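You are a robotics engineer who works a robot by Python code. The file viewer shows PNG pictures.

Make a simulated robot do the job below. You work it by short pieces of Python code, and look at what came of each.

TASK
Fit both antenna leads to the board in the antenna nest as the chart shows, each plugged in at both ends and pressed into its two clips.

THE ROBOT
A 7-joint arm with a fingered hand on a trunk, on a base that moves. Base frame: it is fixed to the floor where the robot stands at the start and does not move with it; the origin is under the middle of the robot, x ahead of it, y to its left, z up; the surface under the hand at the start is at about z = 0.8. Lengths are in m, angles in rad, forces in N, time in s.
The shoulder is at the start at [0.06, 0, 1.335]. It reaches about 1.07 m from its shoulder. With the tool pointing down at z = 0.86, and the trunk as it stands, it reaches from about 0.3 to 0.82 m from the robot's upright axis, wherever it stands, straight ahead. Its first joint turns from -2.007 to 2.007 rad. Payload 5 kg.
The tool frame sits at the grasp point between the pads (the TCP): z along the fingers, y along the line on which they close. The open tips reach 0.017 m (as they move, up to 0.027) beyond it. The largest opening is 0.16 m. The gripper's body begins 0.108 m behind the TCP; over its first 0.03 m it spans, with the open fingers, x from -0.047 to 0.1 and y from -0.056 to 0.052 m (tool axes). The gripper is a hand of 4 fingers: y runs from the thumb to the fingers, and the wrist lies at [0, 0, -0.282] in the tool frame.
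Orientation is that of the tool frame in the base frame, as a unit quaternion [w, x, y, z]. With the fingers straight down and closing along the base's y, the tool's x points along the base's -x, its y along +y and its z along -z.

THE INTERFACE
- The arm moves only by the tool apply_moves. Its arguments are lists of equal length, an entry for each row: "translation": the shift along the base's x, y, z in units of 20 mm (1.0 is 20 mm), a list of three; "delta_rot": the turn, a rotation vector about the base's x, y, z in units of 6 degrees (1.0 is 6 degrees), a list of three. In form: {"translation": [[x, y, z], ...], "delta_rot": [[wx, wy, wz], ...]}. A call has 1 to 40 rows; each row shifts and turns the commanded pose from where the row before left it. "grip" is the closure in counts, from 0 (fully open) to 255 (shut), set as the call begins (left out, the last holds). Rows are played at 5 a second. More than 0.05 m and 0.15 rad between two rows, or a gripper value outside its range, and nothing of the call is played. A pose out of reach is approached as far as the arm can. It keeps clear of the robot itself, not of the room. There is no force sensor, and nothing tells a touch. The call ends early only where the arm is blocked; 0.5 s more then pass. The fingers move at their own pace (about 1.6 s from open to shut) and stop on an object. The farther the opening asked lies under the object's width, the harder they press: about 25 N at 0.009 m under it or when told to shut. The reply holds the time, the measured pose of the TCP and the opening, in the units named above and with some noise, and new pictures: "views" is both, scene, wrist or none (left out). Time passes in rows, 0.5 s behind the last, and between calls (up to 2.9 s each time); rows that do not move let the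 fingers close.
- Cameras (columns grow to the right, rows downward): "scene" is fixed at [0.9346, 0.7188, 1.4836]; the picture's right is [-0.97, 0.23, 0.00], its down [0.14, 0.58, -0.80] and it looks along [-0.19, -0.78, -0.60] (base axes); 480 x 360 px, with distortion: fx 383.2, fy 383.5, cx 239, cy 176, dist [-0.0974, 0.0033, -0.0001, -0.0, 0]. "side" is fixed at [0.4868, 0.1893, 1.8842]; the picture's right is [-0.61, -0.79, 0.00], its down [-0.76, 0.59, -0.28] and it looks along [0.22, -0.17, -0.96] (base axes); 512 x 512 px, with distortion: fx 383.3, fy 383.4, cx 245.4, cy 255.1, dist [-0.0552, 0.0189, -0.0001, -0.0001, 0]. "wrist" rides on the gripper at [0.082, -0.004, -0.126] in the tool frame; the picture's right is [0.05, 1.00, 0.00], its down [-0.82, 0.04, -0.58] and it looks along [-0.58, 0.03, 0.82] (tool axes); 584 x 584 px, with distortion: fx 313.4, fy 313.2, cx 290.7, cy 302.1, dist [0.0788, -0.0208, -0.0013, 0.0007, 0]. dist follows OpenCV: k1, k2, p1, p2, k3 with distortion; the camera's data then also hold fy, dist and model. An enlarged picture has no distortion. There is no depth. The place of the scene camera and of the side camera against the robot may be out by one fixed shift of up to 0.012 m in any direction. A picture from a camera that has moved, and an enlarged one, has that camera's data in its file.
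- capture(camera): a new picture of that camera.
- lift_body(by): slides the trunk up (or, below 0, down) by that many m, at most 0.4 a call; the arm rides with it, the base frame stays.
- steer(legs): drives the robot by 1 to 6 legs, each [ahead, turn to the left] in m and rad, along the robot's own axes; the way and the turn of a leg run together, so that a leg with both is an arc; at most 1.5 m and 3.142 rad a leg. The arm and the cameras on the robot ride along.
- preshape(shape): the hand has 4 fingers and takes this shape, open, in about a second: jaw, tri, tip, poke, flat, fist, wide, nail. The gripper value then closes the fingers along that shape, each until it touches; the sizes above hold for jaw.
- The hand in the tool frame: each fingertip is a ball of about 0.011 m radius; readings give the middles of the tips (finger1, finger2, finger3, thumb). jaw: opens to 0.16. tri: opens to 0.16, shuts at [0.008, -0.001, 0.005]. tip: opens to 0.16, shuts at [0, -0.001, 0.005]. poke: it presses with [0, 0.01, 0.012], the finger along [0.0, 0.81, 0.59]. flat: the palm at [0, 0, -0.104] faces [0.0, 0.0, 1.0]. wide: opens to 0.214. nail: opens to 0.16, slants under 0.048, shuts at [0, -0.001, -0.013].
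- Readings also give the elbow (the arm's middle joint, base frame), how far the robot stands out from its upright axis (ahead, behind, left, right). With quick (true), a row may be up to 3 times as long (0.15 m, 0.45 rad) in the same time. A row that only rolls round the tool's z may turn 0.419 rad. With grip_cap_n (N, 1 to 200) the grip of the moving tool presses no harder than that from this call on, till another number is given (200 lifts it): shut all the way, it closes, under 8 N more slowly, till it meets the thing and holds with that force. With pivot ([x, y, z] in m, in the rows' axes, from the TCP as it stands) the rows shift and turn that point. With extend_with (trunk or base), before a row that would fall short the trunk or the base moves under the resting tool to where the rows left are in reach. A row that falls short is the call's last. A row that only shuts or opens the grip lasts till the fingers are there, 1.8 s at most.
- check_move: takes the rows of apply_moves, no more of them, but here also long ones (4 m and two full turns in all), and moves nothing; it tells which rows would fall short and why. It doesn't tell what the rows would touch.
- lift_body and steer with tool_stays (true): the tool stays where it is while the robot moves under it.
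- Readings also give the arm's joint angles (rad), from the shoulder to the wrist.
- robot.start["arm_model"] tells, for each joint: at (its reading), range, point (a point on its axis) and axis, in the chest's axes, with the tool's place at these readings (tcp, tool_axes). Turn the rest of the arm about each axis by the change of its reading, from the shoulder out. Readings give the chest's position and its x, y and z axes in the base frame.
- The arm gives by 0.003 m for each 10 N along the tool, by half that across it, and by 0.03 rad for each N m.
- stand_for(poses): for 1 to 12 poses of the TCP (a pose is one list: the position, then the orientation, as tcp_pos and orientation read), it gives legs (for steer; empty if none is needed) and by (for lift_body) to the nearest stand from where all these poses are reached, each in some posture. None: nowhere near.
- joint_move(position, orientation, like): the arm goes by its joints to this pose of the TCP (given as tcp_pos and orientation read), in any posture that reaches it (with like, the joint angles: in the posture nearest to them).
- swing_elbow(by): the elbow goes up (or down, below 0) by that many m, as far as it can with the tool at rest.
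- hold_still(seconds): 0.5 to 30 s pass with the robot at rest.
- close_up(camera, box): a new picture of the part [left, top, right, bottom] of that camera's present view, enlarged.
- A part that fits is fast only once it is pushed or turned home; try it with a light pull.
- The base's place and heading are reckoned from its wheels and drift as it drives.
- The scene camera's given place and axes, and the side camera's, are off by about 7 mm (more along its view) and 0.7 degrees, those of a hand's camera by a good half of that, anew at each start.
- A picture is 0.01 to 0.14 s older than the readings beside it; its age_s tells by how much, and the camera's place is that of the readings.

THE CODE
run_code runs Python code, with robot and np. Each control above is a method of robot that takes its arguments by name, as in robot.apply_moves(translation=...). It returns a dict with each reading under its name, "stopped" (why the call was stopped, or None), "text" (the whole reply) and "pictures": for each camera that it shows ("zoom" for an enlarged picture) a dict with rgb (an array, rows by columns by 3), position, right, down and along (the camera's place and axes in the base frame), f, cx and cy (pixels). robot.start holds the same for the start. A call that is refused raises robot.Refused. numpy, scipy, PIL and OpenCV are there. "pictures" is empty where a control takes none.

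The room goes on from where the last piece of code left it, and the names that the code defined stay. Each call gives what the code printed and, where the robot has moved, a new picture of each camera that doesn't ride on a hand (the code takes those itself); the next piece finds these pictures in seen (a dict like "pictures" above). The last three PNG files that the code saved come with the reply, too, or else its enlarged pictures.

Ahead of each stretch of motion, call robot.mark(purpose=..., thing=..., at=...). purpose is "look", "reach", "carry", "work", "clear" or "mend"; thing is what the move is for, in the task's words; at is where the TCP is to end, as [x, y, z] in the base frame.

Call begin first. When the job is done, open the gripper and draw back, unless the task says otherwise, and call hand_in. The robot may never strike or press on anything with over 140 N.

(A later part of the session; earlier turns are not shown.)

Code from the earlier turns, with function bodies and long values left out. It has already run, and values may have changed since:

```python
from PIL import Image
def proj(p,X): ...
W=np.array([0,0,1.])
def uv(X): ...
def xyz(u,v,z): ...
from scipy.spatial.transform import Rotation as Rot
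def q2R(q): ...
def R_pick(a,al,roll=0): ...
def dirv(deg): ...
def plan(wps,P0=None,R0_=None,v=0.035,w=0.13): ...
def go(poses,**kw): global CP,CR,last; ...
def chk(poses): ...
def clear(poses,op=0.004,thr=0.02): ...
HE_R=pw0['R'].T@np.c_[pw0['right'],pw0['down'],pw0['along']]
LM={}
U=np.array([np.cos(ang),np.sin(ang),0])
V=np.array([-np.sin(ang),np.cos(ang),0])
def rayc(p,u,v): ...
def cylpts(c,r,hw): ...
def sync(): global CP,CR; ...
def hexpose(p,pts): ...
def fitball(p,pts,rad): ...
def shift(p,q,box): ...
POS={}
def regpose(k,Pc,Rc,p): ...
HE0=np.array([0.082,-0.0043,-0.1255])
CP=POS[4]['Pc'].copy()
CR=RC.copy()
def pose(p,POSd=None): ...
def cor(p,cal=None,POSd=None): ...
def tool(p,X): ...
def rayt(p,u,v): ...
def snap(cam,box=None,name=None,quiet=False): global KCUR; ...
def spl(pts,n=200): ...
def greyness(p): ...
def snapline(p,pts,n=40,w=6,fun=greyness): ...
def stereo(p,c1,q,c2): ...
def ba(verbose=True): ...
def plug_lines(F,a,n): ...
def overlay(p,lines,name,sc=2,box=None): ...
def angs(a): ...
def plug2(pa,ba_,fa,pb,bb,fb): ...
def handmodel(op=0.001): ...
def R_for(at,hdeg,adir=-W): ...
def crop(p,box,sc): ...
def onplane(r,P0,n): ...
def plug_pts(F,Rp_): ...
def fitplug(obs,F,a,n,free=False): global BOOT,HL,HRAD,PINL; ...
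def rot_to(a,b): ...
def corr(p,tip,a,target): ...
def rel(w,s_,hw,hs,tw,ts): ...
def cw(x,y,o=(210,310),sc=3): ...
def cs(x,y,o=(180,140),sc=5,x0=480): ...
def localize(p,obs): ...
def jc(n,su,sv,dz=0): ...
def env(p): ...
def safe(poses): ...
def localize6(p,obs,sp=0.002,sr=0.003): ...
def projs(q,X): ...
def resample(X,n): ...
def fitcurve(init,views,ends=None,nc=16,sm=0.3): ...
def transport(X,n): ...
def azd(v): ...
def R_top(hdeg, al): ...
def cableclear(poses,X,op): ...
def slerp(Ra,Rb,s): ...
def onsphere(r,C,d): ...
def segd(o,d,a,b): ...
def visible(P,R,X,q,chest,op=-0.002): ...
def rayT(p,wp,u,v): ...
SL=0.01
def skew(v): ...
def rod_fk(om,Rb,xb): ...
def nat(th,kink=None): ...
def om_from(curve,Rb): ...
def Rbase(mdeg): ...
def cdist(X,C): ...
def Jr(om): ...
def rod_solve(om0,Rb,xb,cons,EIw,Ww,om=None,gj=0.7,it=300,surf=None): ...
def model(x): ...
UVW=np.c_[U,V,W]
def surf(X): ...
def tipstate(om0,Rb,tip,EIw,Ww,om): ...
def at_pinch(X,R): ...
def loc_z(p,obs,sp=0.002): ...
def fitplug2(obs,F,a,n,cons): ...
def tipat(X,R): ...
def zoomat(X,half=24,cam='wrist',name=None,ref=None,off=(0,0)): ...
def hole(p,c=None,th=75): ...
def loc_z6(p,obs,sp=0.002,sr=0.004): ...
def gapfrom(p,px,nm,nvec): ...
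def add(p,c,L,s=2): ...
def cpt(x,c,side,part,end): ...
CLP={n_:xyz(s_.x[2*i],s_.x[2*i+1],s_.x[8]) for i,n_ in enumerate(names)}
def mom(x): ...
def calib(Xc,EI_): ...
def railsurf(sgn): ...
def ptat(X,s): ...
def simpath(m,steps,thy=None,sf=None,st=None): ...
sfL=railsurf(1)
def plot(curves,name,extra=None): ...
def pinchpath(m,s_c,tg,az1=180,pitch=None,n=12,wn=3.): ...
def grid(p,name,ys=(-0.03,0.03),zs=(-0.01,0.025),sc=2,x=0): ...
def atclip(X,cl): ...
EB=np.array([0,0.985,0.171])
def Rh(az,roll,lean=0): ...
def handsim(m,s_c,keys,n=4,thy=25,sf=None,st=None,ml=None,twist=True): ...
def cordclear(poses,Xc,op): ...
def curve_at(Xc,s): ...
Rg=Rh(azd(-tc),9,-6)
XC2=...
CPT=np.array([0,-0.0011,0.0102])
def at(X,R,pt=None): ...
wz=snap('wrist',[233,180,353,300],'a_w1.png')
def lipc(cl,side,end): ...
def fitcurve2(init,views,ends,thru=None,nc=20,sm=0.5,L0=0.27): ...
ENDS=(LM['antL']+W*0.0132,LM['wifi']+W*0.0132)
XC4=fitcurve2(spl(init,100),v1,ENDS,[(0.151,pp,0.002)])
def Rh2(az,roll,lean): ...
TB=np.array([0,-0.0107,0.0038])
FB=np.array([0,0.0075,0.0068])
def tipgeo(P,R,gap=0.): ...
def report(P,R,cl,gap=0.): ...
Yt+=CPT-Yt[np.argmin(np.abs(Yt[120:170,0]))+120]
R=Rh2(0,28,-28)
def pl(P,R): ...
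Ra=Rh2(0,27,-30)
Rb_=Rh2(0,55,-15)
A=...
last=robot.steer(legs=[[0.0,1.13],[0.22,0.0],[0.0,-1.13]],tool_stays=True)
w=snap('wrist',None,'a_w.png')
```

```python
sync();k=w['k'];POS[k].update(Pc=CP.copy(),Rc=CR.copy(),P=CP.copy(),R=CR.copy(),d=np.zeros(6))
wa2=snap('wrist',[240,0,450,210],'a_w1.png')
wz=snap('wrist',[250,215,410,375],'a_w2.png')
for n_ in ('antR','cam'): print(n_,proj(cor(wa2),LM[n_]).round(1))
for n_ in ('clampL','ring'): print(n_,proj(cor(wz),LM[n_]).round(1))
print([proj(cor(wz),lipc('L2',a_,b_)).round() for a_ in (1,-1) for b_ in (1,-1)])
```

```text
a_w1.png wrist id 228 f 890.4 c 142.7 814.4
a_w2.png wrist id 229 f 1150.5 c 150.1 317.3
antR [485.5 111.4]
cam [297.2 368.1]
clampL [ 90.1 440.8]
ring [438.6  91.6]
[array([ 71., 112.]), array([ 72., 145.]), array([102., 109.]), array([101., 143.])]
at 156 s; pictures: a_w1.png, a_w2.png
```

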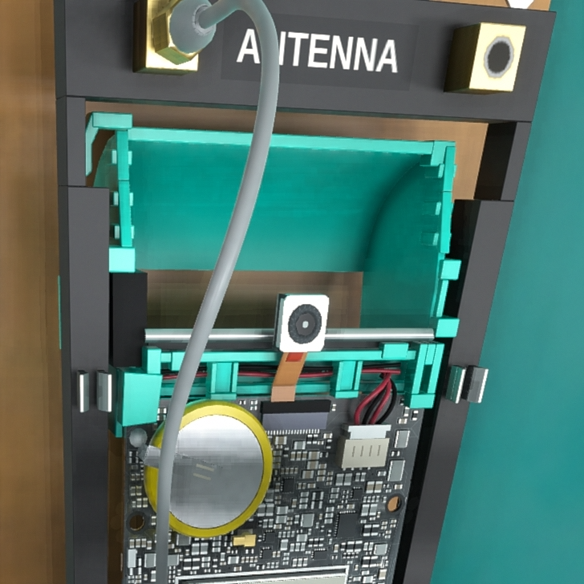

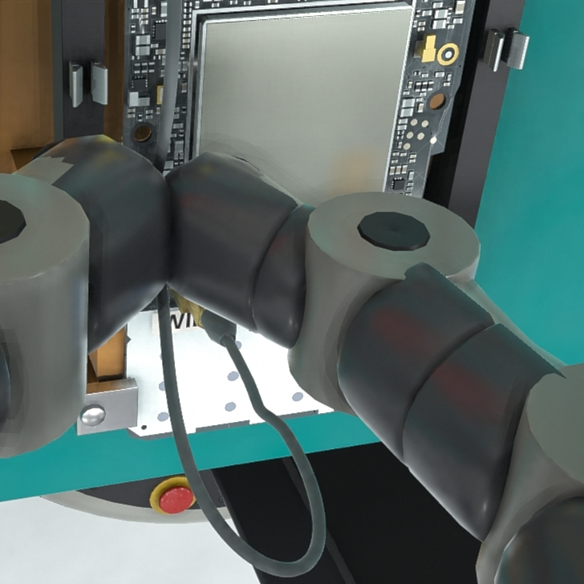

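```python
loc_z6(w,[(LM['antR'],(499,56),wa2,1.5),(LM['cam'],(305,324),wa2,2),(LM['clampL'],(93,414),wz,2),(LM['ring'],(448,54),wz,1.5),
 (lipc('L2',1,1),(73,69),wz,1.5),(lipc('L2',1,-1),(75,106),wz,1.5),(lipc('L2',-1,1),(105,67),wz,1.5),(lipc('L2',-1,-1),(105,103),wz,1.5),
 (lipc('R2',1,1),(497,34),wz,2),(lipc('R2',1,-1),(492,71),wz,2),(lipc('R2',-1,1),(528,35),wz,2),(lipc('R2',-1,-1),(521,69),wz,2),
 (lipc('L1',1,1),(79,374),wa2,1.5),(lipc('L1',1,-1),(79,410),wa2,1.5),(lipc('L1',-1,1),(108,374),wa2,1.5),(lipc('L1',-1,-1),(108,410),wa2,1.5)],sp=0.02,sr=0.01)
Pt,Rt=pose(w);print(uv(Pt),uv(Pt+Rt@CPT),np.degrees(Rot.from_matrix(Rt@Rh(0,15,0).T).as_rotvec())@UVW)
```

```text
loc [-6.01  3.57  0.24 -0.67 -2.68  0.54] [-0.7 -0.7 -0.4 -0.3 -0.4 -0.5 -0.3 -0.1  0.3  0.7 -0.8 -0.6 -0.5  0.5 -0.6 -0.3  1.9  1.6  0.9 -0.6 -0.7  0.1 -0.9 -0.6  0.9 -0.   1.2  0.7  0.2
 -0.2  0.1  0.3]
[0.0312 0.0352 0.8873] [0.0312 0.0336 0.8772] [ 0.2956 -0.4258 -1.0743]
at 156 s; pictures: none, as the robot has not moved
```

```python
DRIFT=POS[w['k']]['d'][:3].copy()
def regpose(k,Pc,Rc,p):
    Rcam=np.c_[p['right'],p['down'],p['along']]@HE_R.T
    Rest=Rot.from_rotvec(0.25*Rot.from_matrix(p['R']@Rc.T).as_rotvec()+0.25*Rot.from_matrix(Rot.from_matrix(Rcam).as_matrix()@Rc.T).as_rotvec()).as_matrix()@Rc
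    Pcam=p['position']+DRIFT-Rest@HE0;Pr=p['P']+DRIFT
    POS[k]=dict(Pc=np.array(Pc),Rc=Rc,P=0.6*np.array(Pc)+0.2*Pr+0.2*Pcam,R=Rest,d=np.zeros(6))
    print('pose',k,'reading-chain',((Pr-Pc)*1000).round(1),'cam-chain',((Pcam-Pc)*1000).round(1),np.degrees(Rot.from_matrix(p['R']@Rc.T).as_rotvec()).round(2))
def show(r):
    P=np.array(r['tcp_pos'])+DRIFT;R=q2R(r['orientation'])
    print('t',r['time'],'stopped',r['stopped'],'uv',uv(P),'err mm',((P-CP)*1000).round(1),'deg',np.degrees(Rot.from_matrix(R@CR.T).as_rotvec()).round(2))
    print(' open',r['opening'],'tips',np.array(r['fingertips']).tolist(),'q',r['joint angles'],'elbow',uv(r['elbow']).round(2))
def sync():
    global CP,CR
    CP=np.array(last['tcp_pos'])+DRIFT;CR=q2R(last['orientation'])
sync()
R1=Rh2(0,27,-30)
pin=CLP['L2']+U*-0.014+V*0.0+W*0.0145
p0=CP+CR@CPT
ps=[(at(p0+(pin-p0)*f**1.5,slerp(CR,R1,min(1,f*1.15))),slerp(CR,R1,min(1,f*1.15))) for f in np.arange(1,8)/7]
clear(ps,0.0,0.012);safe(ps);report(*ps[-1],'L2')
robot.mark(purpose='carry',thing='grey lead into its near clip',at=(ps[-1][0]-W*0.006).tolist())
r=go(ps)
w=snap('wrist',None,'a_w.png')
wz=snap('wrist',[253,205,333,285],'a_w1.png')
d2=snap('side',[135,230,215,310],'a_d.png')
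```

```text
clear {('nails', 'frame'): (0.0058, 5), ('thtip', 'frame'): (0.0036, 6), ('nails', 'board'): (0.0054, 6), ('ftip', 'board'): (0.0078, 6), ('thtip', 'board'): (0.0109, 6), ('ftip', 'frame'): (0.009, 6)}
rows 7 net turn 32.7
 thumb-rail 5.3 thumb-clip 5.4 finger-rail 10.3 finger-clip 7.7 | finger ctr [-10.5  -6.1  20.5] nail [-10.9 -10.1   7.8] thumbnail [-15.6   7.2  -0.2]
t 158.2 stopped None uv [0.0284 0.0417 0.8679] err mm [-0.6  1.   0.2] deg [-0.06  0.08  0.05]
 open 0.0 tips [[0.0307, 0.0998, 0.0029], [-0.0006, 0.007, 0.0064], [-0.0297, 0.0995, 0.0017], [-0.0001, -0.0105, 0.004]] q [-0.326, 1.333, -0.227, 1.239, -0.309, 1.515, 1.566] elbow [-0.07  0.05  1.39]
pose 54 reading-chain [-0.6  1.   0.2] cam-chain [-2.7  0.6 -0.1] [-0.06  0.08  0.05]
a_w.png wrist id 230 f 313.4 c 290.7 302.1
a_w1.png wrist id 231 f 2291.9 c 275.2 706.6
a_d.png side id 232 f 2434.8 c 705.3 160.9
at 158 s; pictures: scene, side, a_w.png, a_w1.png, a_d.png
```

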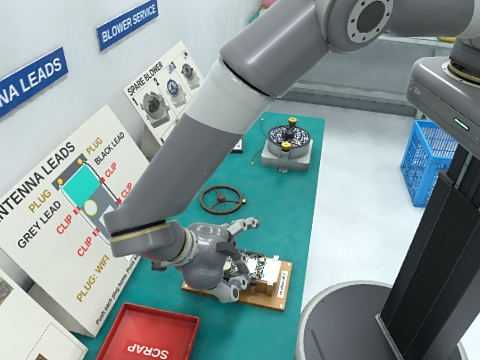

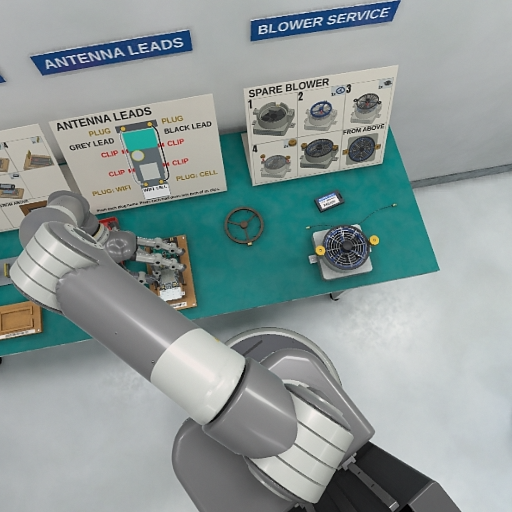

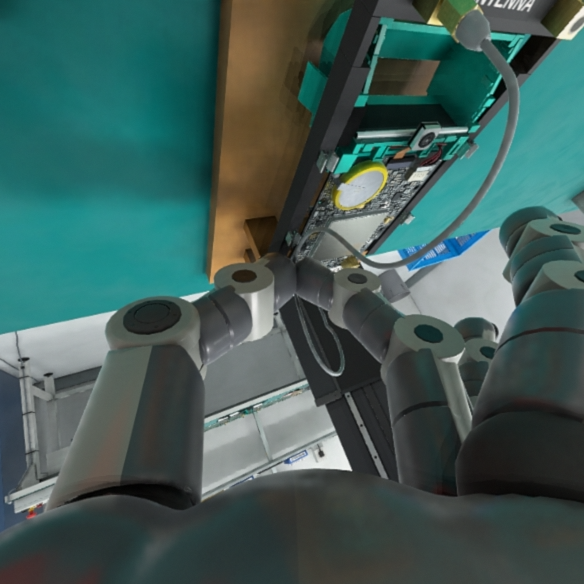

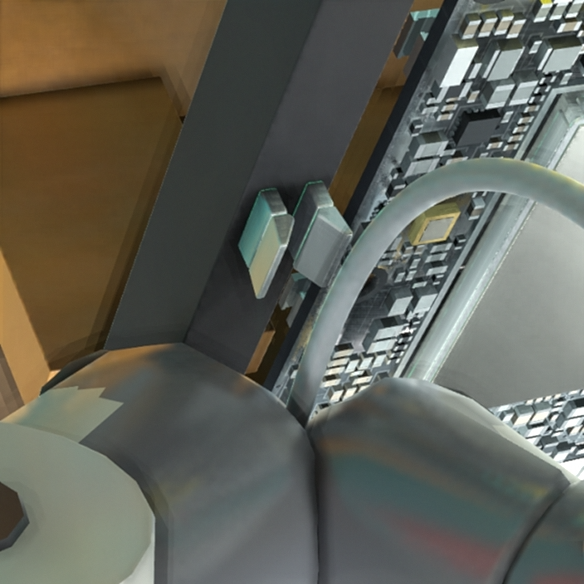

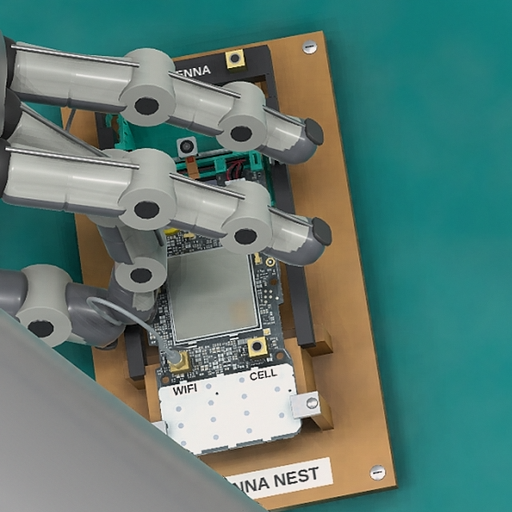

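```python
wa2=snap('wrist',[300,0,584,284],'a_w2.png')
for n_ in ('cam','antR'): print(n_,proj(cor(wa2),LM[n_]).round(1))
def cliplines(cl):
    L=[];c=CLP[cl]
    for side in (1,-1):
        prof=[(0.00239,0),(0.00239,0.0023),(0.0027,0.0041),(0.00244,0.00435),(0.0009,0.00233),(0.00116,0.002),(0.00116,0)]
        for end in (1,-1):
            pts=[c+U*end*0.00293+V*side*a_+W*b_ for a_,b_ in prof];L+=list(zip(pts[:-1],pts[1:]))
        L.append((lipc(cl,side,1),lipc(cl,side,-1)))
    return L
overlay(wz,cliplines('L2'),'a_o.png',2,[180,130,430,380])
sc1=snap('scene',[188,235,276,301],'a_s1.png')
```

```text
a_w2.png wrist id 233 f 677.4 c -18.8 619.4
cam [264.2 280.2]
antR [559.7  57.2]
a_s1.png scene id 234 f 2037.8 c 277.7 -314.3
at 158 s; pictures: a_w2.png, a_o.png, a_s1.png
```

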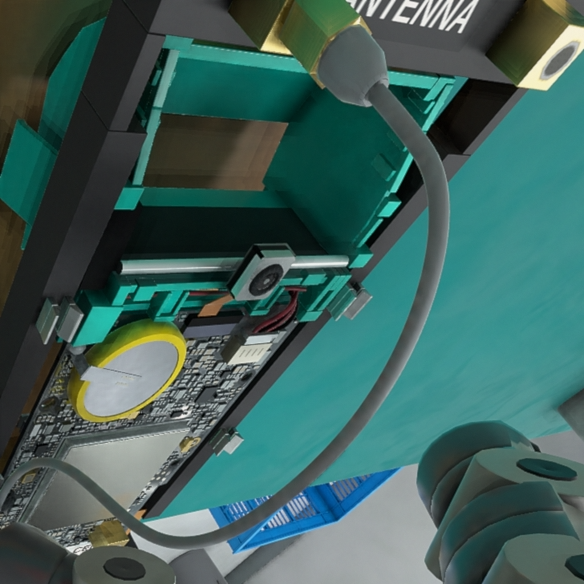

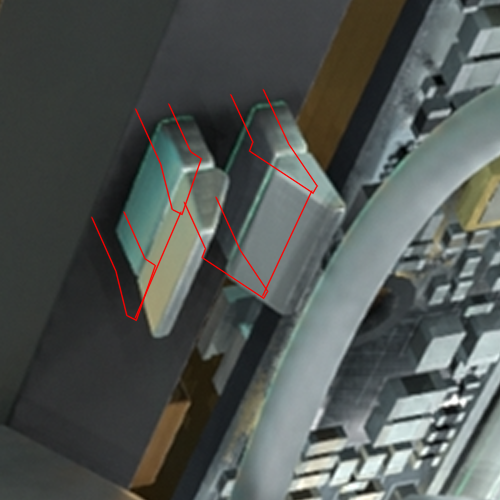

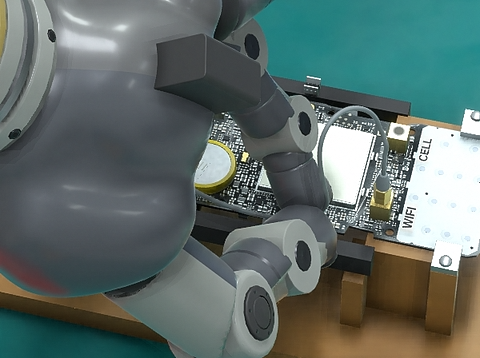

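```python
loc_z6(w,[(LM['antR'],(560,60),wa2,2),(LM['cam'],(266,280),wa2,2),
 (lipc('L2',1,1),(287,236),wz,1.5),(lipc('L2',1,-1),(260,296),wz,1.5),(lipc('L2',-1,1),(351,233),wz,1.5),(lipc('L2',-1,-1),(323,286),wz,1.5),(CLP['L2']+U*0.00293+V*0.00239,(260,191),wz,2),(CLP['L2']-U*0.00293+V*0.00239,(238,246),wz,2)])
sc2=snap('scene',[220,250,268,286],'a_s2.png')
d3=snap('side',[135,240,183,288],'a_d.png')
Pw,Rw=pose(wz);print((uv(Pw+Rw@CPT)-uv(CLP['L2']))*1e3)
```

```text
loc [ 0.62  0.78 -0.53 -3.94 -4.48  1.27] [ 0.3  0.1  0.8  1.  -1.8  3.8  0.8 -0.8 -1.1 -1.3  0.9 -1.5  0.7 -0.2  0.6 -0.6]
a_s2.png scene id 235 f 3738.6 c 190.6 -723.9
a_d.png side id 236 f 4046.4 c 1171.3 161.6
[-14.4863   0.9338  13.9789]
at 158 s; pictures: a_s2.png, a_d.png
```

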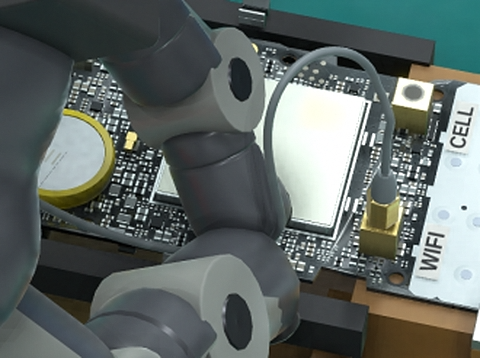

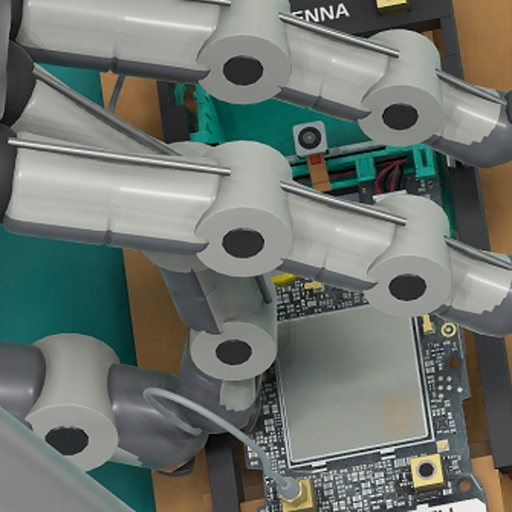

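```python
print(proj(cor(sc2),LM['cell']),'vs 412,92',proj(cor(d3),LM['cell']),'vs 427,470')
wc=snap('wrist',[265,280,365,380],'a_w2.png')
v1=[(wa2,[(385,100),(415,140),(435,190),(435,250),(415,320),(385,385),(340,450),(280,498),(220,535),(175,542),(130,520),(90,485),(50,463)]),
(wz,[(580,194),(540,180),(490,173),(440,184),(395,215),(360,262),(333,320),(312,375),(302,410)]),
(sc2,np.array([(45,207),(80,222),(120,236),(160,247),(283,225),(274,190),(268,140),(272,100),(290,70),(325,52),(360,60),(380,88),(387,120),(385,160)])-[0,2]),
(d3,[(121,80),(113,108),(195,432),(170,418),(152,398),(165,394),(200,410),(240,435),(262,455),(275,477)])]
pp=Pw+Rw@CPT
init=[LM['antL']+W*0.0132,xyz(0.129,0.029,0.888),xyz(0.115,0.036,0.9),xyz(0.09,0.044,0.888),xyz(0.065,0.041,0.862),xyz(0.045,0.039,0.854),pp,xyz(0.013,0.04,0.875),xyz(0.01,0.036,0.9),xyz(0.002,0.022,0.905),xyz(0,0.018,0.885),LM['wifi']+W*0.0132]
XC5=fitcurve2(spl(init,100),v1,ENDS,[(0.151,pp,0.0015)])
Y=resample(XC5,55)[0]
for i in range(14,36): print(i*5,((uv(Y[i])-uv(CLP['L2']))*1000).round(1),(tool(wz,Y[i])*1000).round(1))
plot([resample(XC5,28)[0]],'p1.png')
```

```text
[411.9269  92.0921] vs 412,92 [424.6184 469.0747] vs 427,470
a_w2.png wrist id 237 f 1835.7 c 150.7 129.1
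curve rms 0.81 length 0.2702
70 [47.5  6.1 47.7] [ 37.2  21.7 -45.6]
75 [44.4  5.8 43.8] [ 36.4  19.7 -41. ]
80 [41.8  5.3 39.5] [ 36.2  17.9 -36.4]
85 [39.5  4.7 35.2] [ 36.4  16.1 -31.7]
90 [37.2  4.  30.8] [ 36.5  14.5 -27. ]
95 [34.6  3.3 26.5] [ 36.4  12.8 -22.3]
100 [31.6  2.7 22.6] [ 35.7  11.2 -17.6]
105 [28.   2.  19.1] [ 34.4   9.6 -13.1]
110 [24.2  1.4 16. ] [32.6  8.  -8.6]
115 [20.   0.7 13.3] [30.3  6.7 -4.4]
120 [15.6 -0.  11.1] [27.6  5.4 -0.4]
125 [11.  -0.6  9.3] [24.4  4.2  3.3]
130 [ 6.1 -1.   8.2] [20.7  3.   6.4]
135 [ 1.1 -1.   7.9] [16.6  1.7  8.9]
140 [-3.8 -0.8  8.3] [12.1  0.6 10.7]
145 [-8.6 -0.5  9.7] [ 7.2 -0.2 11.6]
150 [-13.   -0.1  12. ] [ 2.2 -0.7 11.5]
155 [-16.8   0.4  15.2] [-2.6 -0.7 10.5]
160 [-19.7   1.   19.3] [-7.1 -0.2  8.4]
165 [-21.4   1.6  23.9] [-10.9   0.7   5.3]
170 [-22.    2.2  28.9] [-13.9   2.    1.4]
175 [-21.8   2.9  33.8] [-16.2   3.3  -2.8]
at 158 s; pictures: a_w2.png, p1.png
```

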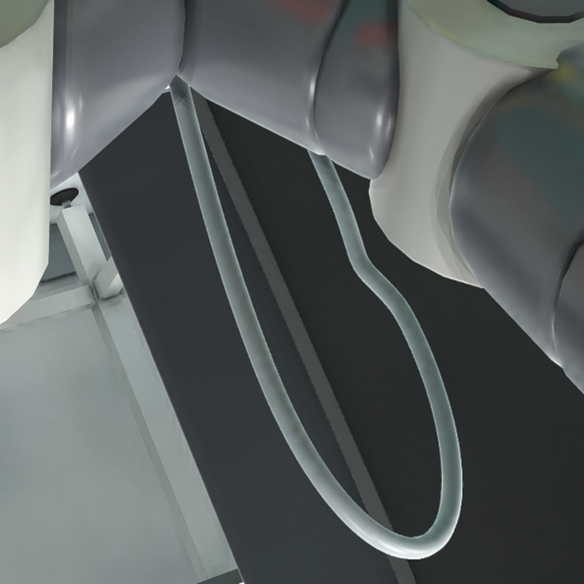

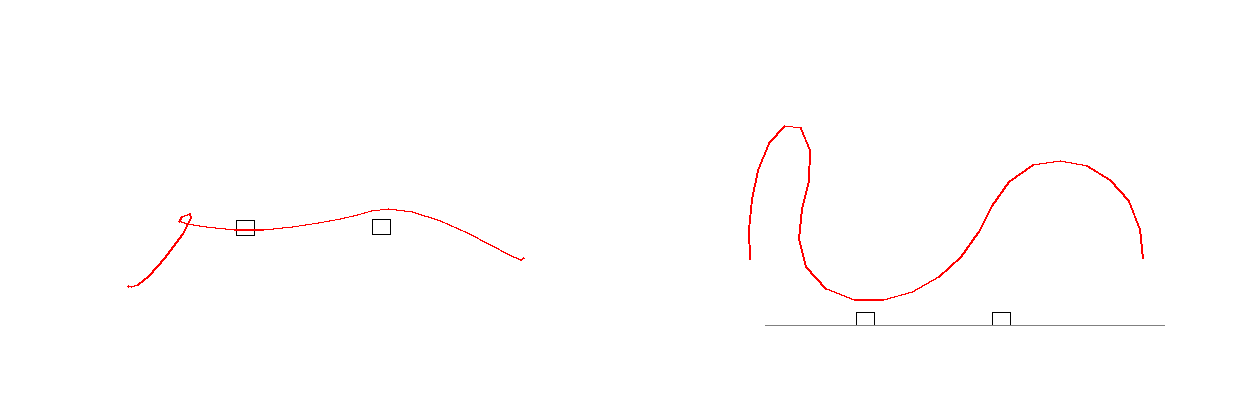

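```python
robot.mark(purpose='work',thing='grey lead, press into near clip',at=(CP+V*0.001-W*0.006).tolist())
P1=CP+V*0.0009
r=go([(P1-W*0.002,CR),(P1-W*0.004,CR),(P1-W*0.0055,CR)])
w=snap('wrist',None,'a_w.png')
wz=snap('wrist',[275,220,323,268],'a_w1.png')
sc2=snap('scene',[220,250,268,286],'a_s2.png')
```

```text
t 159.2 stopped None uv [0.028  0.0413 0.8623] err mm [-1.5 -0.   0.1] deg [-0.13  0.19 -0.2 ]
 open 0.0 tips [[0.0299, 0.1023, 0.001], [0.0003, 0.0075, 0.006], [-0.0302, 0.1026, 0.0012], [-0.0001, -0.0105, 0.004]] q [-0.326, 1.347, -0.225, 1.225, -0.305, 1.515, 1.569] elbow [-0.07  0.06  1.38]
pose 55 reading-chain [-1.5 -0.   0.1] cam-chain [-2.9  0.7 -0.8] [-0.13  0.19 -0.2 ]
a_w.png wrist id 238 f 313.4 c 290.7 302.1
a_w1.png wrist id 239 f 3822.4 c 191.1 997.0
a_s2.png scene id 240 f 3738.6 c 190.6 -723.9
at 159 s; pictures: scene, side, a_w.png, a_w1.png, a_s2.png
```

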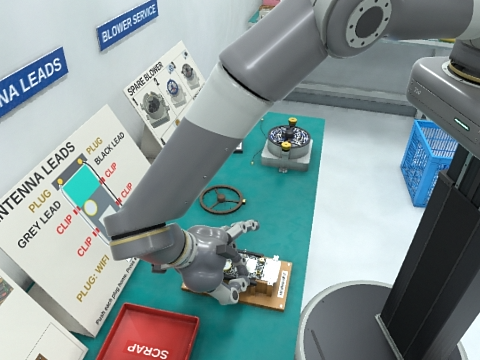

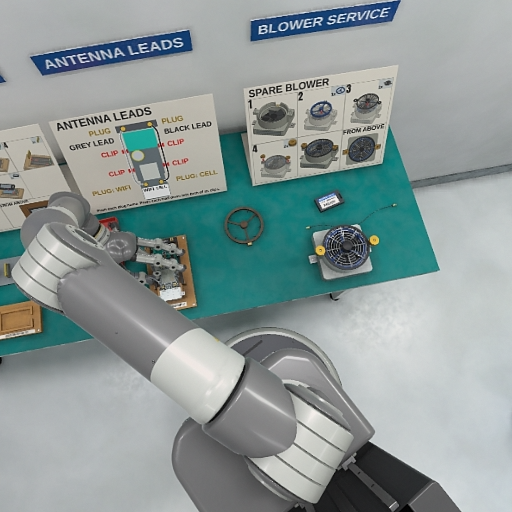

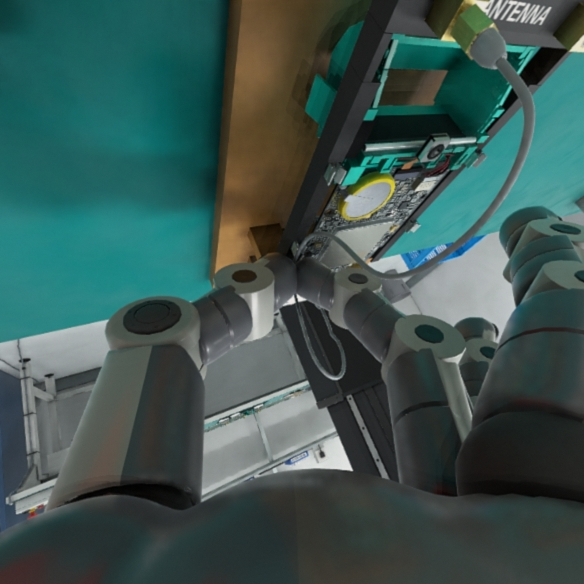

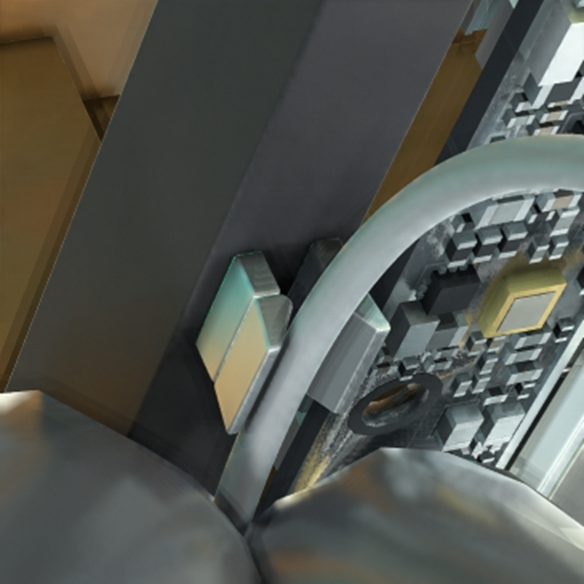

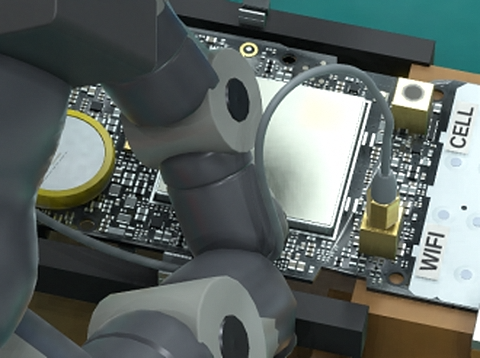

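```python
loc_z6(w,[(lipc('L2',1,1),(276,343),wz,2),(lipc('L2',1,-1),(231,432),wz,2),(lipc('L2',-1,1),(386,331),wz,2),(lipc('L2',-1,-1),(336,411),wz,2),(CLP['L2']+U*0.00293+V*0.00239,(235,256),wz,2),(CLP['L2']-U*0.00293+V*0.00239,(197,342),wz,2)])
L=[(CLP['L2']+W*h-U*0.00293,CLP['L2']+W*h+U*0.00293) for h in (0.0009,0.00233,0.0033)]
overlay(wz,L,'a_o.png',3,[180,200,430,480])
Pw,Rw=pose(wz);report(Pw,Rw,'L2')
def height_in(p,px,cl):
    c=CLP[cl];o,d=rayc(p,*px);t=((c-o)@V)/(d@V);X=o+t*d;return ((uv(X)-uv(c))*1e3).round(2)
for px in ((296,362),(312,330),(278,402)): print(height_in(wz,px,'L2'))
```

```text
loc [ 0.03  0.45 -1.24  3.13  0.7   3.01] [-0.7  1.4  0.8 -0.6 -0.9 -2.4  1.6 -0.1  0.2  0.6 -0.9  1.1]
 thumb-rail 0.3 thumb-clip 3.4 finger-rail 3.3 finger-clip 2.4 | finger ctr [-11.5  -5.1  13.6] nail [-12.   -9.1   0.9] thumbnail [-16.7   8.3  -7.1]
[-0.28  0.    3.23]
[ 1.89 -0.    3.22]
[-2.92  0.    3.34]
at 159 s; pictures: a_o.png
```

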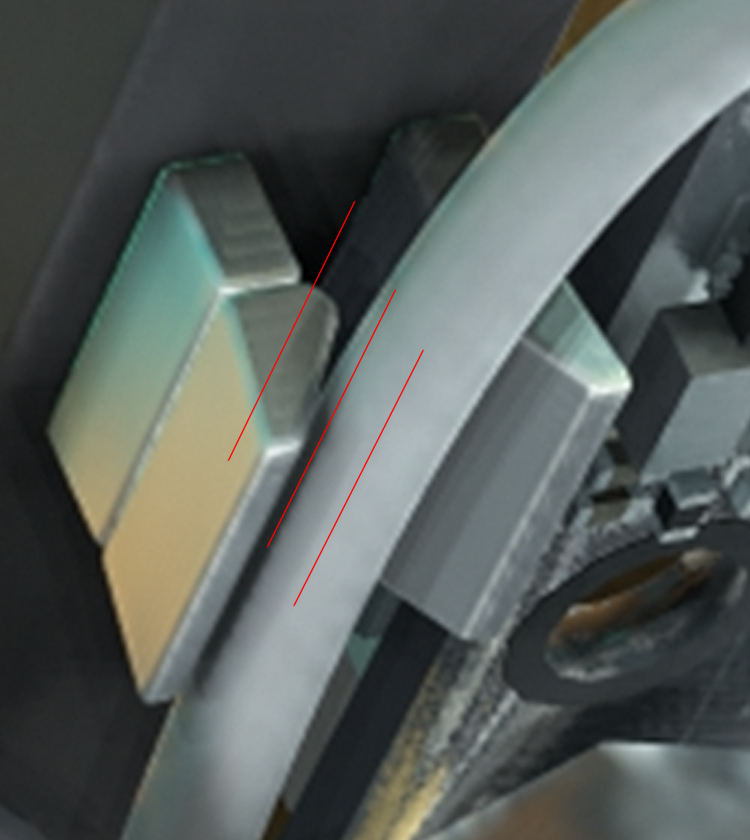

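```python
P2=CP-W*0.0018+U*0.001
r=go([(P2,CR),(P2,CR)])
w=snap('wrist',None,'a_w.png')
wzp=wz
wz=snap('wrist',[275,220,323,268],'a_w1.png')
print(shift(wzp,wz,[195,245,290,350]))
```

```text
t 159.7 stopped None uv [0.0282 0.0412 0.8622] err mm [-2.3  0.3  1.8] deg [-0.11  0.29 -0.22]
 open 0.0 tips [[0.0306, 0.1026, 0.0005], [0.0003, 0.0075, 0.006], [-0.0302, 0.1029, 0.0002], [-0.0001, -0.0105, 0.004]] q [-0.325, 1.351, -0.227, 1.218, -0.307, 1.522, 1.566] elbow [-0.07  0.06  1.38]
pose 56 reading-chain [-2.3  0.3  1.8] cam-chain [-3.4  1.9  1.5] [-0.11  0.29 -0.22]
a_w.png wrist id 241 f 313.4 c 290.7 302.1
a_w1.png wrist id 242 f 3822.4 c 191.1 997.0
(np.float32(3.0), np.float32(2.0), 0.99)
at 160 s; pictures: scene, side, a_w.png, a_w1.png
```

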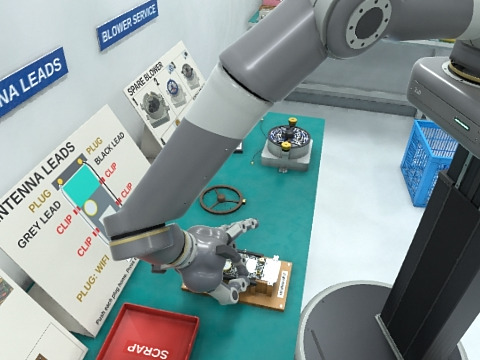

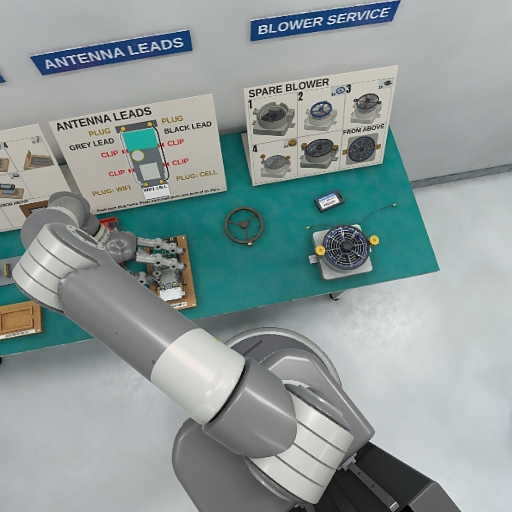

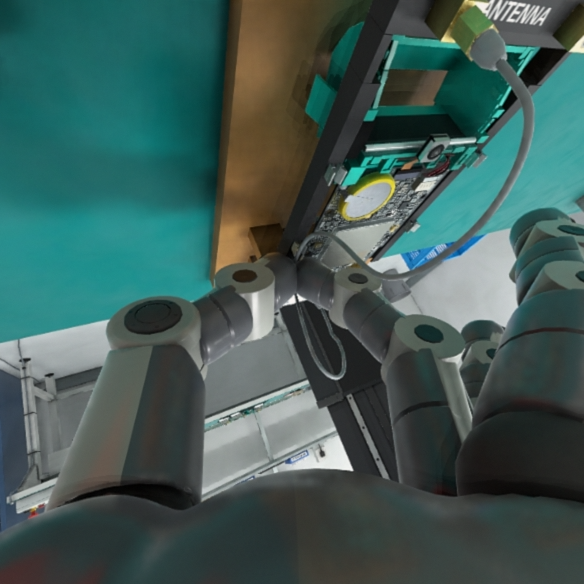

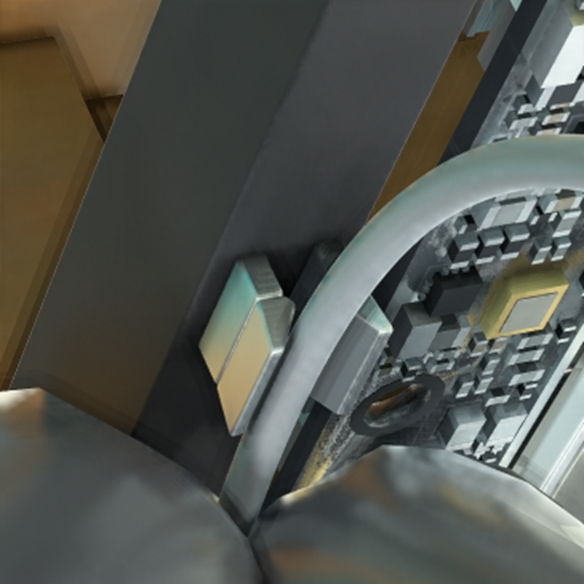

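```python
def handsim2(m,s_c,keys,n=4,thy=25,sf=None,twist=True):
    X0,F0=rod_fk(m['om'],m['Rb'],m['xb']);i=int(s_c/SL);Rk=keys[0][1]
    Rl=Rk.T@F0[i];steps=[]
    for (p0,R0_,pv0),(p1,R1_,pv1) in zip(keys[:-1],keys[1:]):
        for f in np.arange(1,n+1)/n:
            Rf=slerp(R0_,R1_,f)@Rot.from_rotvec(EB*np.radians(pv0+(pv1-pv0)*f)).as_matrix()@Rl
            c=[('p',s_c,p0+(p1-p0)*f,3e3),('t',i,Rf[:,2],3.)]
            if twist: c.append(('d',i,np.array([1.,0,0]),Rf[:,0],3.))
            steps.append(c)
    return simpath(m,steps,np.radians(thy) if thy else None,sf or sfL)
Y4=resample(XC4,28)[0];Y5=resample(XC5,28)[0]
def seg_pitch(Y,R): 
    t=R.T@(Y[15]-Y[16]);return np.degrees(np.arctan2(t[2],t[0]))
print(seg_pitch(resample(XC2,28)[0],Rg),seg_pitch(Y4,Rh(0,15,0)),seg_pitch(Y5,Rh2(0,27,-30)))
SIM={}
for EI_ in (1.5e-4,3e-4):
  m=calib(XC2,EI_)
  for thy in (15,25,None):
    for tw in (True,False):
      X0=rod_fk(m['om'],m['Rb'],m['xb'])[0];p0=ptat(X0,0.151)
      b0=seg_pitch(X0,Rg)
      keys=[(p0,Rg,0),(xyz(0.036,0.066,0.908),slerp(Rg,Rh(0,15,0),0.45),0),(ptat(Y4,0.151),Rh(0,15,0),b0-seg_pitch(Y4,Rh(0,15,0))),(ptat(Y5,0.151),Rh2(0,27,-30),b0-seg_pitch(Y5,Rh2(0,27,-30)))]
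      o,st=handsim2(m,0.151,keys,thy=thy,twist=tw)
      e4=np.linalg.norm(o[7][0][:28]-Y4,axis=1);e5=np.linalg.norm(o[-1][0][:28]-Y5,axis=1)
      print(EI_,thy,tw,'err4 far/near %.1f %.1f err5 %.1f %.1f'%(e4[:15].mean()*1e3,e4[15:].mean()*1e3,e5[:15].mean()*1e3,e5[15:].mean()*1e3))
      SIM[(EI_,thy,tw)]=(m,o,st)
```

```text
1.0131490578926914 20.415981275292605 18.36720946830433
0.00015 15 True err4 far/near 12.0 11.3 err5 12.0 10.7
0.00015 15 False err4 far/near 6.6 10.2 err5 8.9 9.9
0.00015 25 True err4 far/near 25.0 7.8 err5 22.3 6.2
0.00015 25 False err4 far/near 5.3 7.4 err5 10.0 6.6
0.00015 None True err4 far/near 25.0 5.9 err5 22.3 4.8
0.00015 None False err4 far/near 6.5 6.2 err5 9.5 5.9
0.0003 15 True err4 far/near 11.3 9.3 err5 11.6 8.9
0.0003 15 False err4 far/near 4.2 7.8 err5 6.2 8.0
0.0003 25 True err4 far/near 14.0 6.6 err5 15.4 5.4
0.0003 25 False err4 far/near 6.5 4.6 err5 7.8 4.5
0.0003 None True err4 far/near 14.0 5.4 err5 15.4 4.3
0.0003 None False err4 far/near 6.9 4.5 err5 7.9 4.9
at 160 s; pictures: none, as the robot has not moved
```

```python
def rematch(m,st,Yact):
    om,om0=st;X,Fr=rod_fk(om,m['Rb'],m['xb'])
    T=np.diff(Yact,axis=0);T/=np.linalg.norm(T,axis=1)[:,None];T=np.vstack([T,-W])
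    R=m['Rb'];o2=[]
    for i,t in enumerate(T):
        Rn_=rot_to(Fr[i][:,2],t)@Fr[i];o2.append(Rot.from_matrix(R.T@Rn_).as_rotvec());R=Rn_
    o2=np.array(o2);return o2,om0+(o2-om)
Y6=Y5.copy()
for key in ((3e-4,25,False),(3e-4,None,False),(3e-4,15,False),(1.5e-4,25,False)):
    m,o,st=SIM[key];st2=rematch(m,st,Y5)
    thy=np.radians(key[1]) if key[1] else None
    for s_k in (0.136,):
        i=int(s_k/SL);tg=CLP['L2']+W*0.0033;out=[]
        for yaw in (0,-10,10):
            oo,_=simpath(m,[[('p',s_k,tg,3e3),('n',i,dirv(90+yaw),3.)]]*2,thy,sfL,st2)
            X,Fr=oo[-1];t=Fr[i][:,2]
            out.append((yaw,((ptat(X,s_k)-tg)*3e3@UVW).round(2),'tq',round(-3*(t@dirv(90+yaw)),4),'slope',round(np.degrees(np.arcsin(t[2])))))
        print(key,out)
```

```text
(0.0003, 25, False) [(0, array([ 0.06,  0.15, -0.03]), 'tq', np.float64(-0.0054), 'slope', 4), (-10, array([ 0.05,  0.14, -0.02]), 'tq', np.float64(-0.0055), 'slope', -3), (10, array([ 0.08,  0.13, -0.04]), 'tq', np.float64(-0.0037), 'slope', 15)]
(0.0003, None, False) [(0, array([ 0.14,  0.2 , -0.08]), 'tq', np.float64(-0.009), 'slope', -25), (-10, array([ 0.12,  0.19, -0.09]), 'tq', np.float64(-0.0077), 'slope', -23), (10, array([ 0.16,  0.15, -0.1 ]), 'tq', np.float64(-0.0014), 'slope', 23)]
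(0.0003, 15, False) [(0, array([0.04, 0.09, 0.07]), 'tq', np.float64(-0.0006), 'slope', 6), (-10, array([0.03, 0.08, 0.07]), 'tq', np.float64(0.0005), 'slope', 3), (10, array([0.05, 0.09, 0.06]), 'tq', np.float64(-0.0017), 'slope', 9)]
(0.00015, 25, False) [(0, array([0.03, 0.03, 0.06]), 'tq', np.float64(-0.0019), 'slope', 23), (-10, array([0.03, 0.04, 0.02]), 'tq', np.float64(-0.0029), 'slope', 22), (10, array([0.04, 0.02, 0.02]), 'tq', np.float64(-0.0009), 'slope', 21)]
at 160 s; pictures: none, as the robot has not moved
```

```python
Pfree=CP+W*0.0017-U*0.001   # chain pose at which the contact just vanishes
Ptrue,Rtrue=Pw,Rw
Nl=FB+np.array([0.006,-0.0015,0.0118])
ps=[]
for l in (-35,-40,-45,-48):
    R=Rh2(0,27,l);P=Pfree+CR@Nl-R@Nl+W*0.0001;ps.append((P,R))
    report(Ptrue+(P-Pfree),R,'L2');print('   pinch',((uv(Ptrue+(P-Pfree)+R@CPT)-uv(CLP['L2']))*1e3).round(1))
Xl=XC5.copy();Xl[:,2]-=0.004*np.sin(np.linspace(0,np.pi,len(Xl)))
cordclear(ps,Xl[:160],0.0);clear(ps,0.0,0.03);safe(ps)
```

```text
thumb-rail 0.5 thumb-clip 3.0 finger-rail 3.3 finger-clip 1.7 | finger ctr [-10.4  -5.1  13.6] nail [-12.   -9.1   1. ] thumbnail [-17.3   8.3  -6.6]
   pinch [-14.4   1.    8. ]
 thumb-rail 0.6 thumb-clip 2.6 finger-rail 3.1 finger-clip 0.9 | finger ctr [-9.4 -5.1 13.5] nail [-12.   -9.1   1. ] thumbnail [-17.9   8.3  -6.1]
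   pinch [-13.8   1.    8.1]
 thumb-rail 0.6 thumb-clip 2.1 finger-rail 2.9 finger-clip 0.1 | finger ctr [-8.3 -5.1 13.2] nail [-12.   -9.1   1. ] thumbnail [-18.5   8.3  -5.6]
   pinch [-13.2   1.    8.3]
 thumb-rail 0.6 thumb-clip 1.8 finger-rail 2.7 finger-clip -0.4 | finger ctr [-7.6 -5.1 13. ] nail [-12.   -9.1   1. ] thumbnail [-18.9   8.3  -5.2]
   pinch [-12.8   1.    8.3]
cord clearance {'f2': (0.0069, 3), 'f1': (0.0034, 3)}
clear {('nails', 'frame'): (0.0011, 0), ('nails', 'board'): (-0.0001, 0), ('nails', 'wifi'): (0.016, 0), ('thtip', 'frame'): (0.0006, 0), ('thtip', 'board'): (0.0097, 0), ('thtip', 'wifi'): (0.0238, 0), ('ftip', 'frame'): (0.0026, 3), ('ftip', 'board'): (0.0014, 3), ('ftip', 'wifi'): (0.0178, 0), ('th', 'frame'): (0.0198, 3), ('th', 'tray'): (0.0228, 3), ('f2', 'frame'): (0.0142, 3), ('f2', 'board'): (0.013, 3), ('f1', 'frame'): (0.0108, 3), ('f1', 'board'): (0.0144, 3), ('th', 'board'): (0.0296, 3), ('f1', 'antR'): (0.0236, 3), ('cam', 'tray'): (0.0175, 3)}
rows 4 net turn 18.0
at 160 s; pictures: scene, side
```

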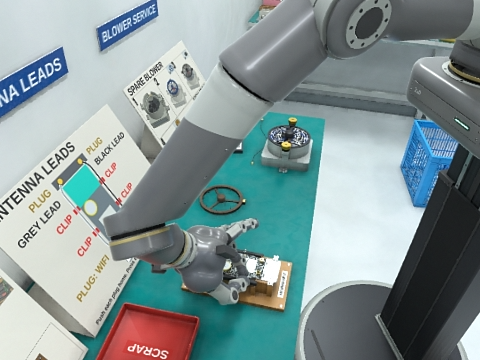

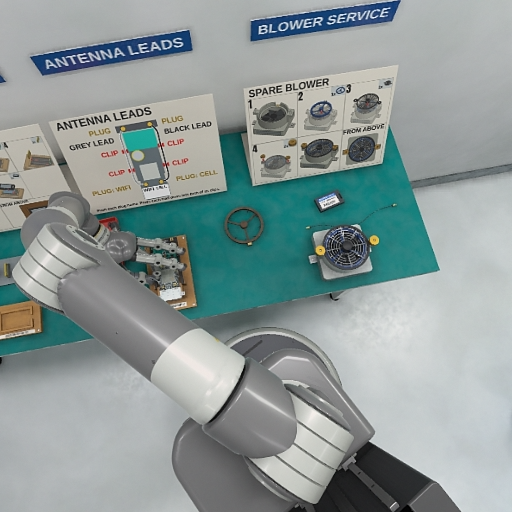

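```python
ps=[]
for k,l in enumerate((-35,-40.5,-46)):
    R=Rh2(0,27,l);P=Pfree+CR@Nl-R@Nl-U*0.0004*k-V*0.0001*k;ps.append((P,R))
r=go(ps)
w=snap('wrist',None,'a_w.png')
wzp=wz
wz=snap('wrist',[275,220,335,280],'a_w1.png')
sc2=snap('scene',[220,250,268,286],'a_s2.png')
```

```text
t 160.8 stopped None uv [0.032  0.0426 0.8611] err mm [-0.2  1.   0.1] deg [-0.16 -0.09 -0.03]
 open 0.0 tips [[0.0291, 0.0994, 0.0015], [0.0, 0.0072, 0.0054], [-0.0299, 0.1003, 0.0017], [-0.0001, -0.0105, 0.004]] q [-0.222, 1.564, -0.194, 0.843, -0.511, 2.028, 1.206] elbow [-0.04  0.03  1.3 ]
pose 57 reading-chain [-0.2  1.   0.1] cam-chain [-1.5  1.  -0.1] [-0.16 -0.09 -0.03]
a_w.png wrist id 243 f 313.4 c 290.7 302.1
a_w1.png wrist id 244 f 3057.9 c 152.8 797.5
a_s2.png scene id 245 f 3738.6 c 190.6 -723.9
at 161 s; pictures: scene, side, a_w.png, a_w1.png, a_s2.png
```

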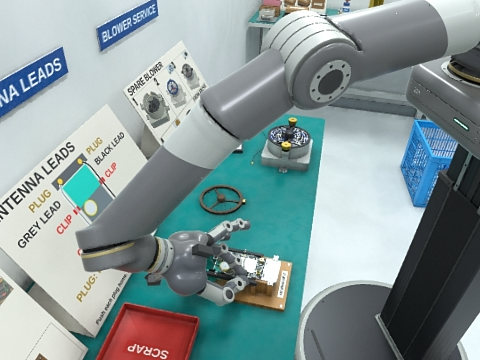

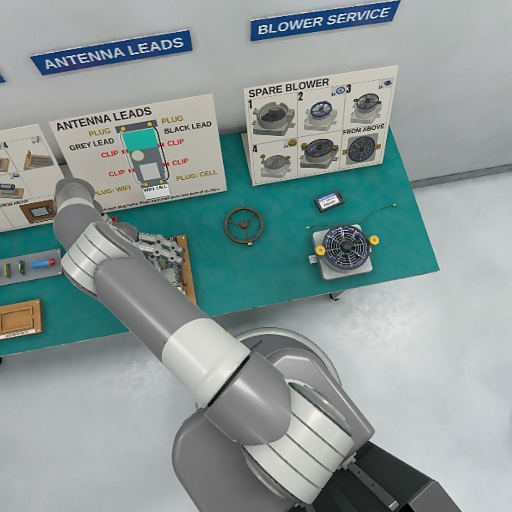

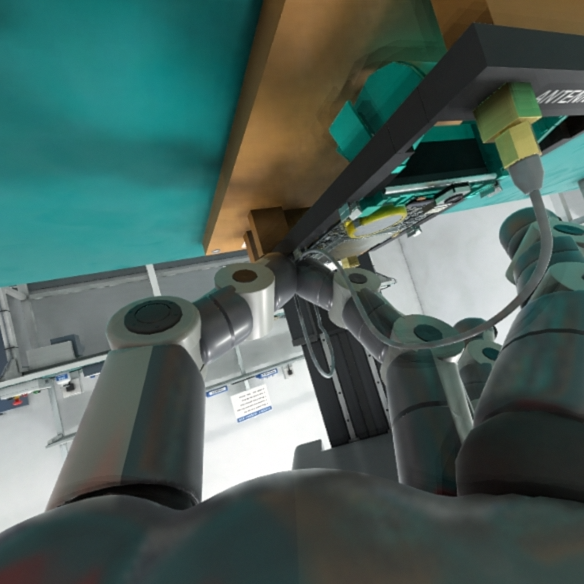

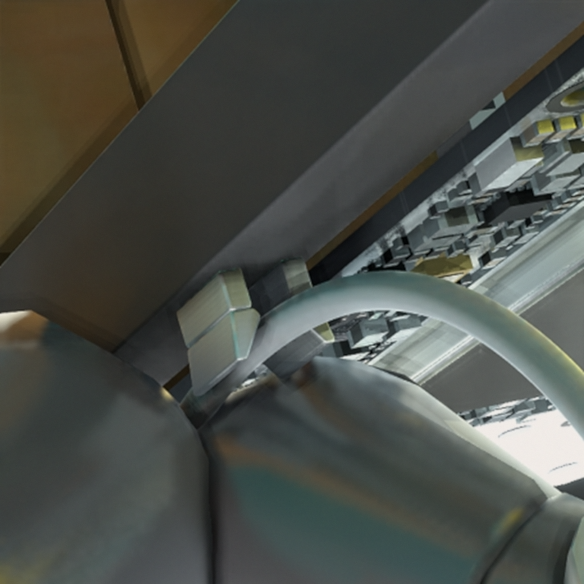

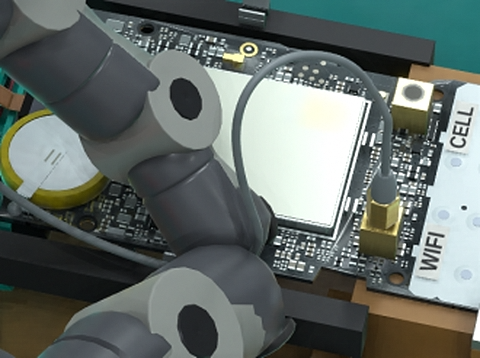

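```python
wzz=snap('wrist',[288,240,316,268],'a_w1.png')
wl1=snap('wrist',[335,195,375,235],'a_w2.png')
```

```text
a_w1.png wrist id 246 f 5107.7 c 107.7 1073.6
a_w2.png wrist id 247 f 4611.1 c -644.3 1560.1
at 161 s; pictures: a_w1.png, a_w2.png
```

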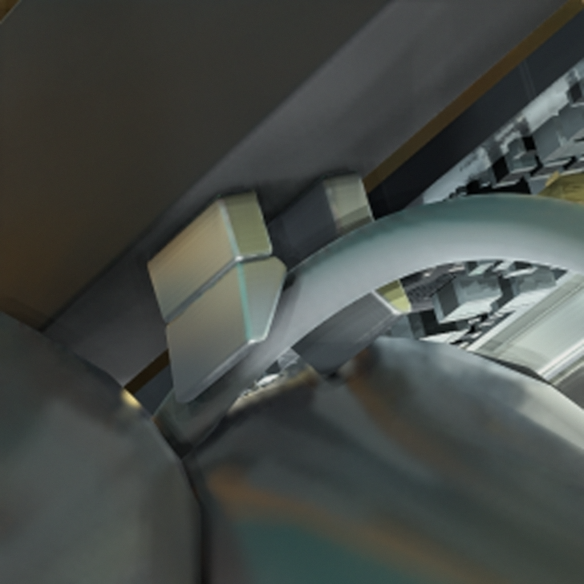

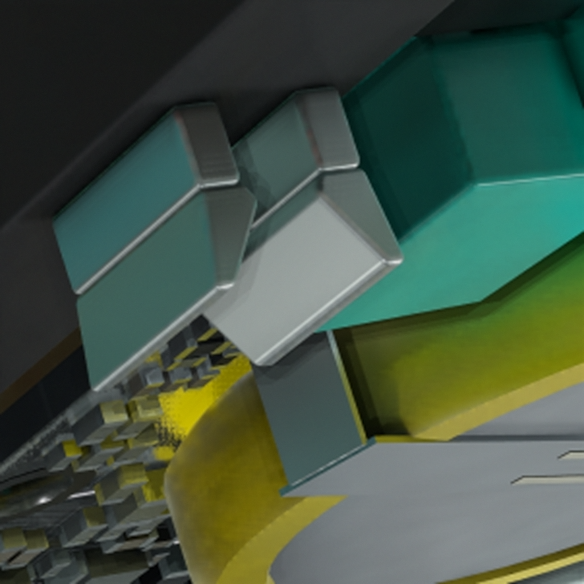

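```python
Image.fromarray(crop(wl1,[160,70,420,330],4)).save('a_c1.png')
Image.fromarray(crop(wzz,[190,150,440,400],4)).save('a_c2.png')
def onu(p,px,cl,du):
    c=CLP[cl]+U*du;o,d=rayc(p,*px);X=o+d*((c-o)@U)/(d@U);return ((uv(X)-uv(CLP[cl]))*1e3)[1:]
loc_z6(w,[(CLP['L2']+U*0.00293+V*0.00239,(221,198),wzz,2),(CLP['L2']-U*0.00293+V*0.00239,(148,264),wzz,2),(CLP['L1']+U*0.00293+V*0.00239,(175,109),wl1,3),(CLP['L1']-U*0.00293+V*0.00239,(54,222),wl1,3),(CLP['L1']+U*0.00293-V*0.00239,(337,87),wl1,3),(CLP['L2']+U*0.00293-V*0.00239,(360,174),wzz,2)])
for nm_,px in (('Lbo',(175,109)),('Lbi',(215,102)),('Lpo',(199,185)),('Lpi',(240,182)),('Lthr',(256,203)),('Ltopi',(236,285)),('Ltopo',(221,291)),('Rbi',(302,92)),('Rbo',(337,87)),('Rpi',(323,170)),('Rpo',(360,166)),('Rthr',(322,192)),('Rtopi',(386,264)),('Rtopo',(402,263))):
    print(nm_,onu(wl1,px,'L1',0.00293).round(2))
```

```text
loc [ 1.33  0.25 -0.9  -2.32 -4.25  0.13] [-0.7  0.1 -0.3  0.2 -0.   0.  -0.7 -0.   0.7  0.5  0.9 -0.7]
Lbo [2.39 0.  ]
Lbi [ 1.22 -0.05]
Lpo [2.39 1.92]
Lpi [1.24 1.98]
Lthr [0.98 2.54]
Ltopi [2.25 4.46]
Ltopo [2.72 4.55]
Rbi [-1.3  -0.03]
Rbo [-2.34 -0.04]
Rpi [-1.19  1.96]
Rpo [-2.27  1.98]
Rthr [-0.96  2.49]
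Rtopi [-2.11  4.47]
Rtopo [-2.58  4.51]
at 161 s; pictures: a_c1.png, a_c2.png
```

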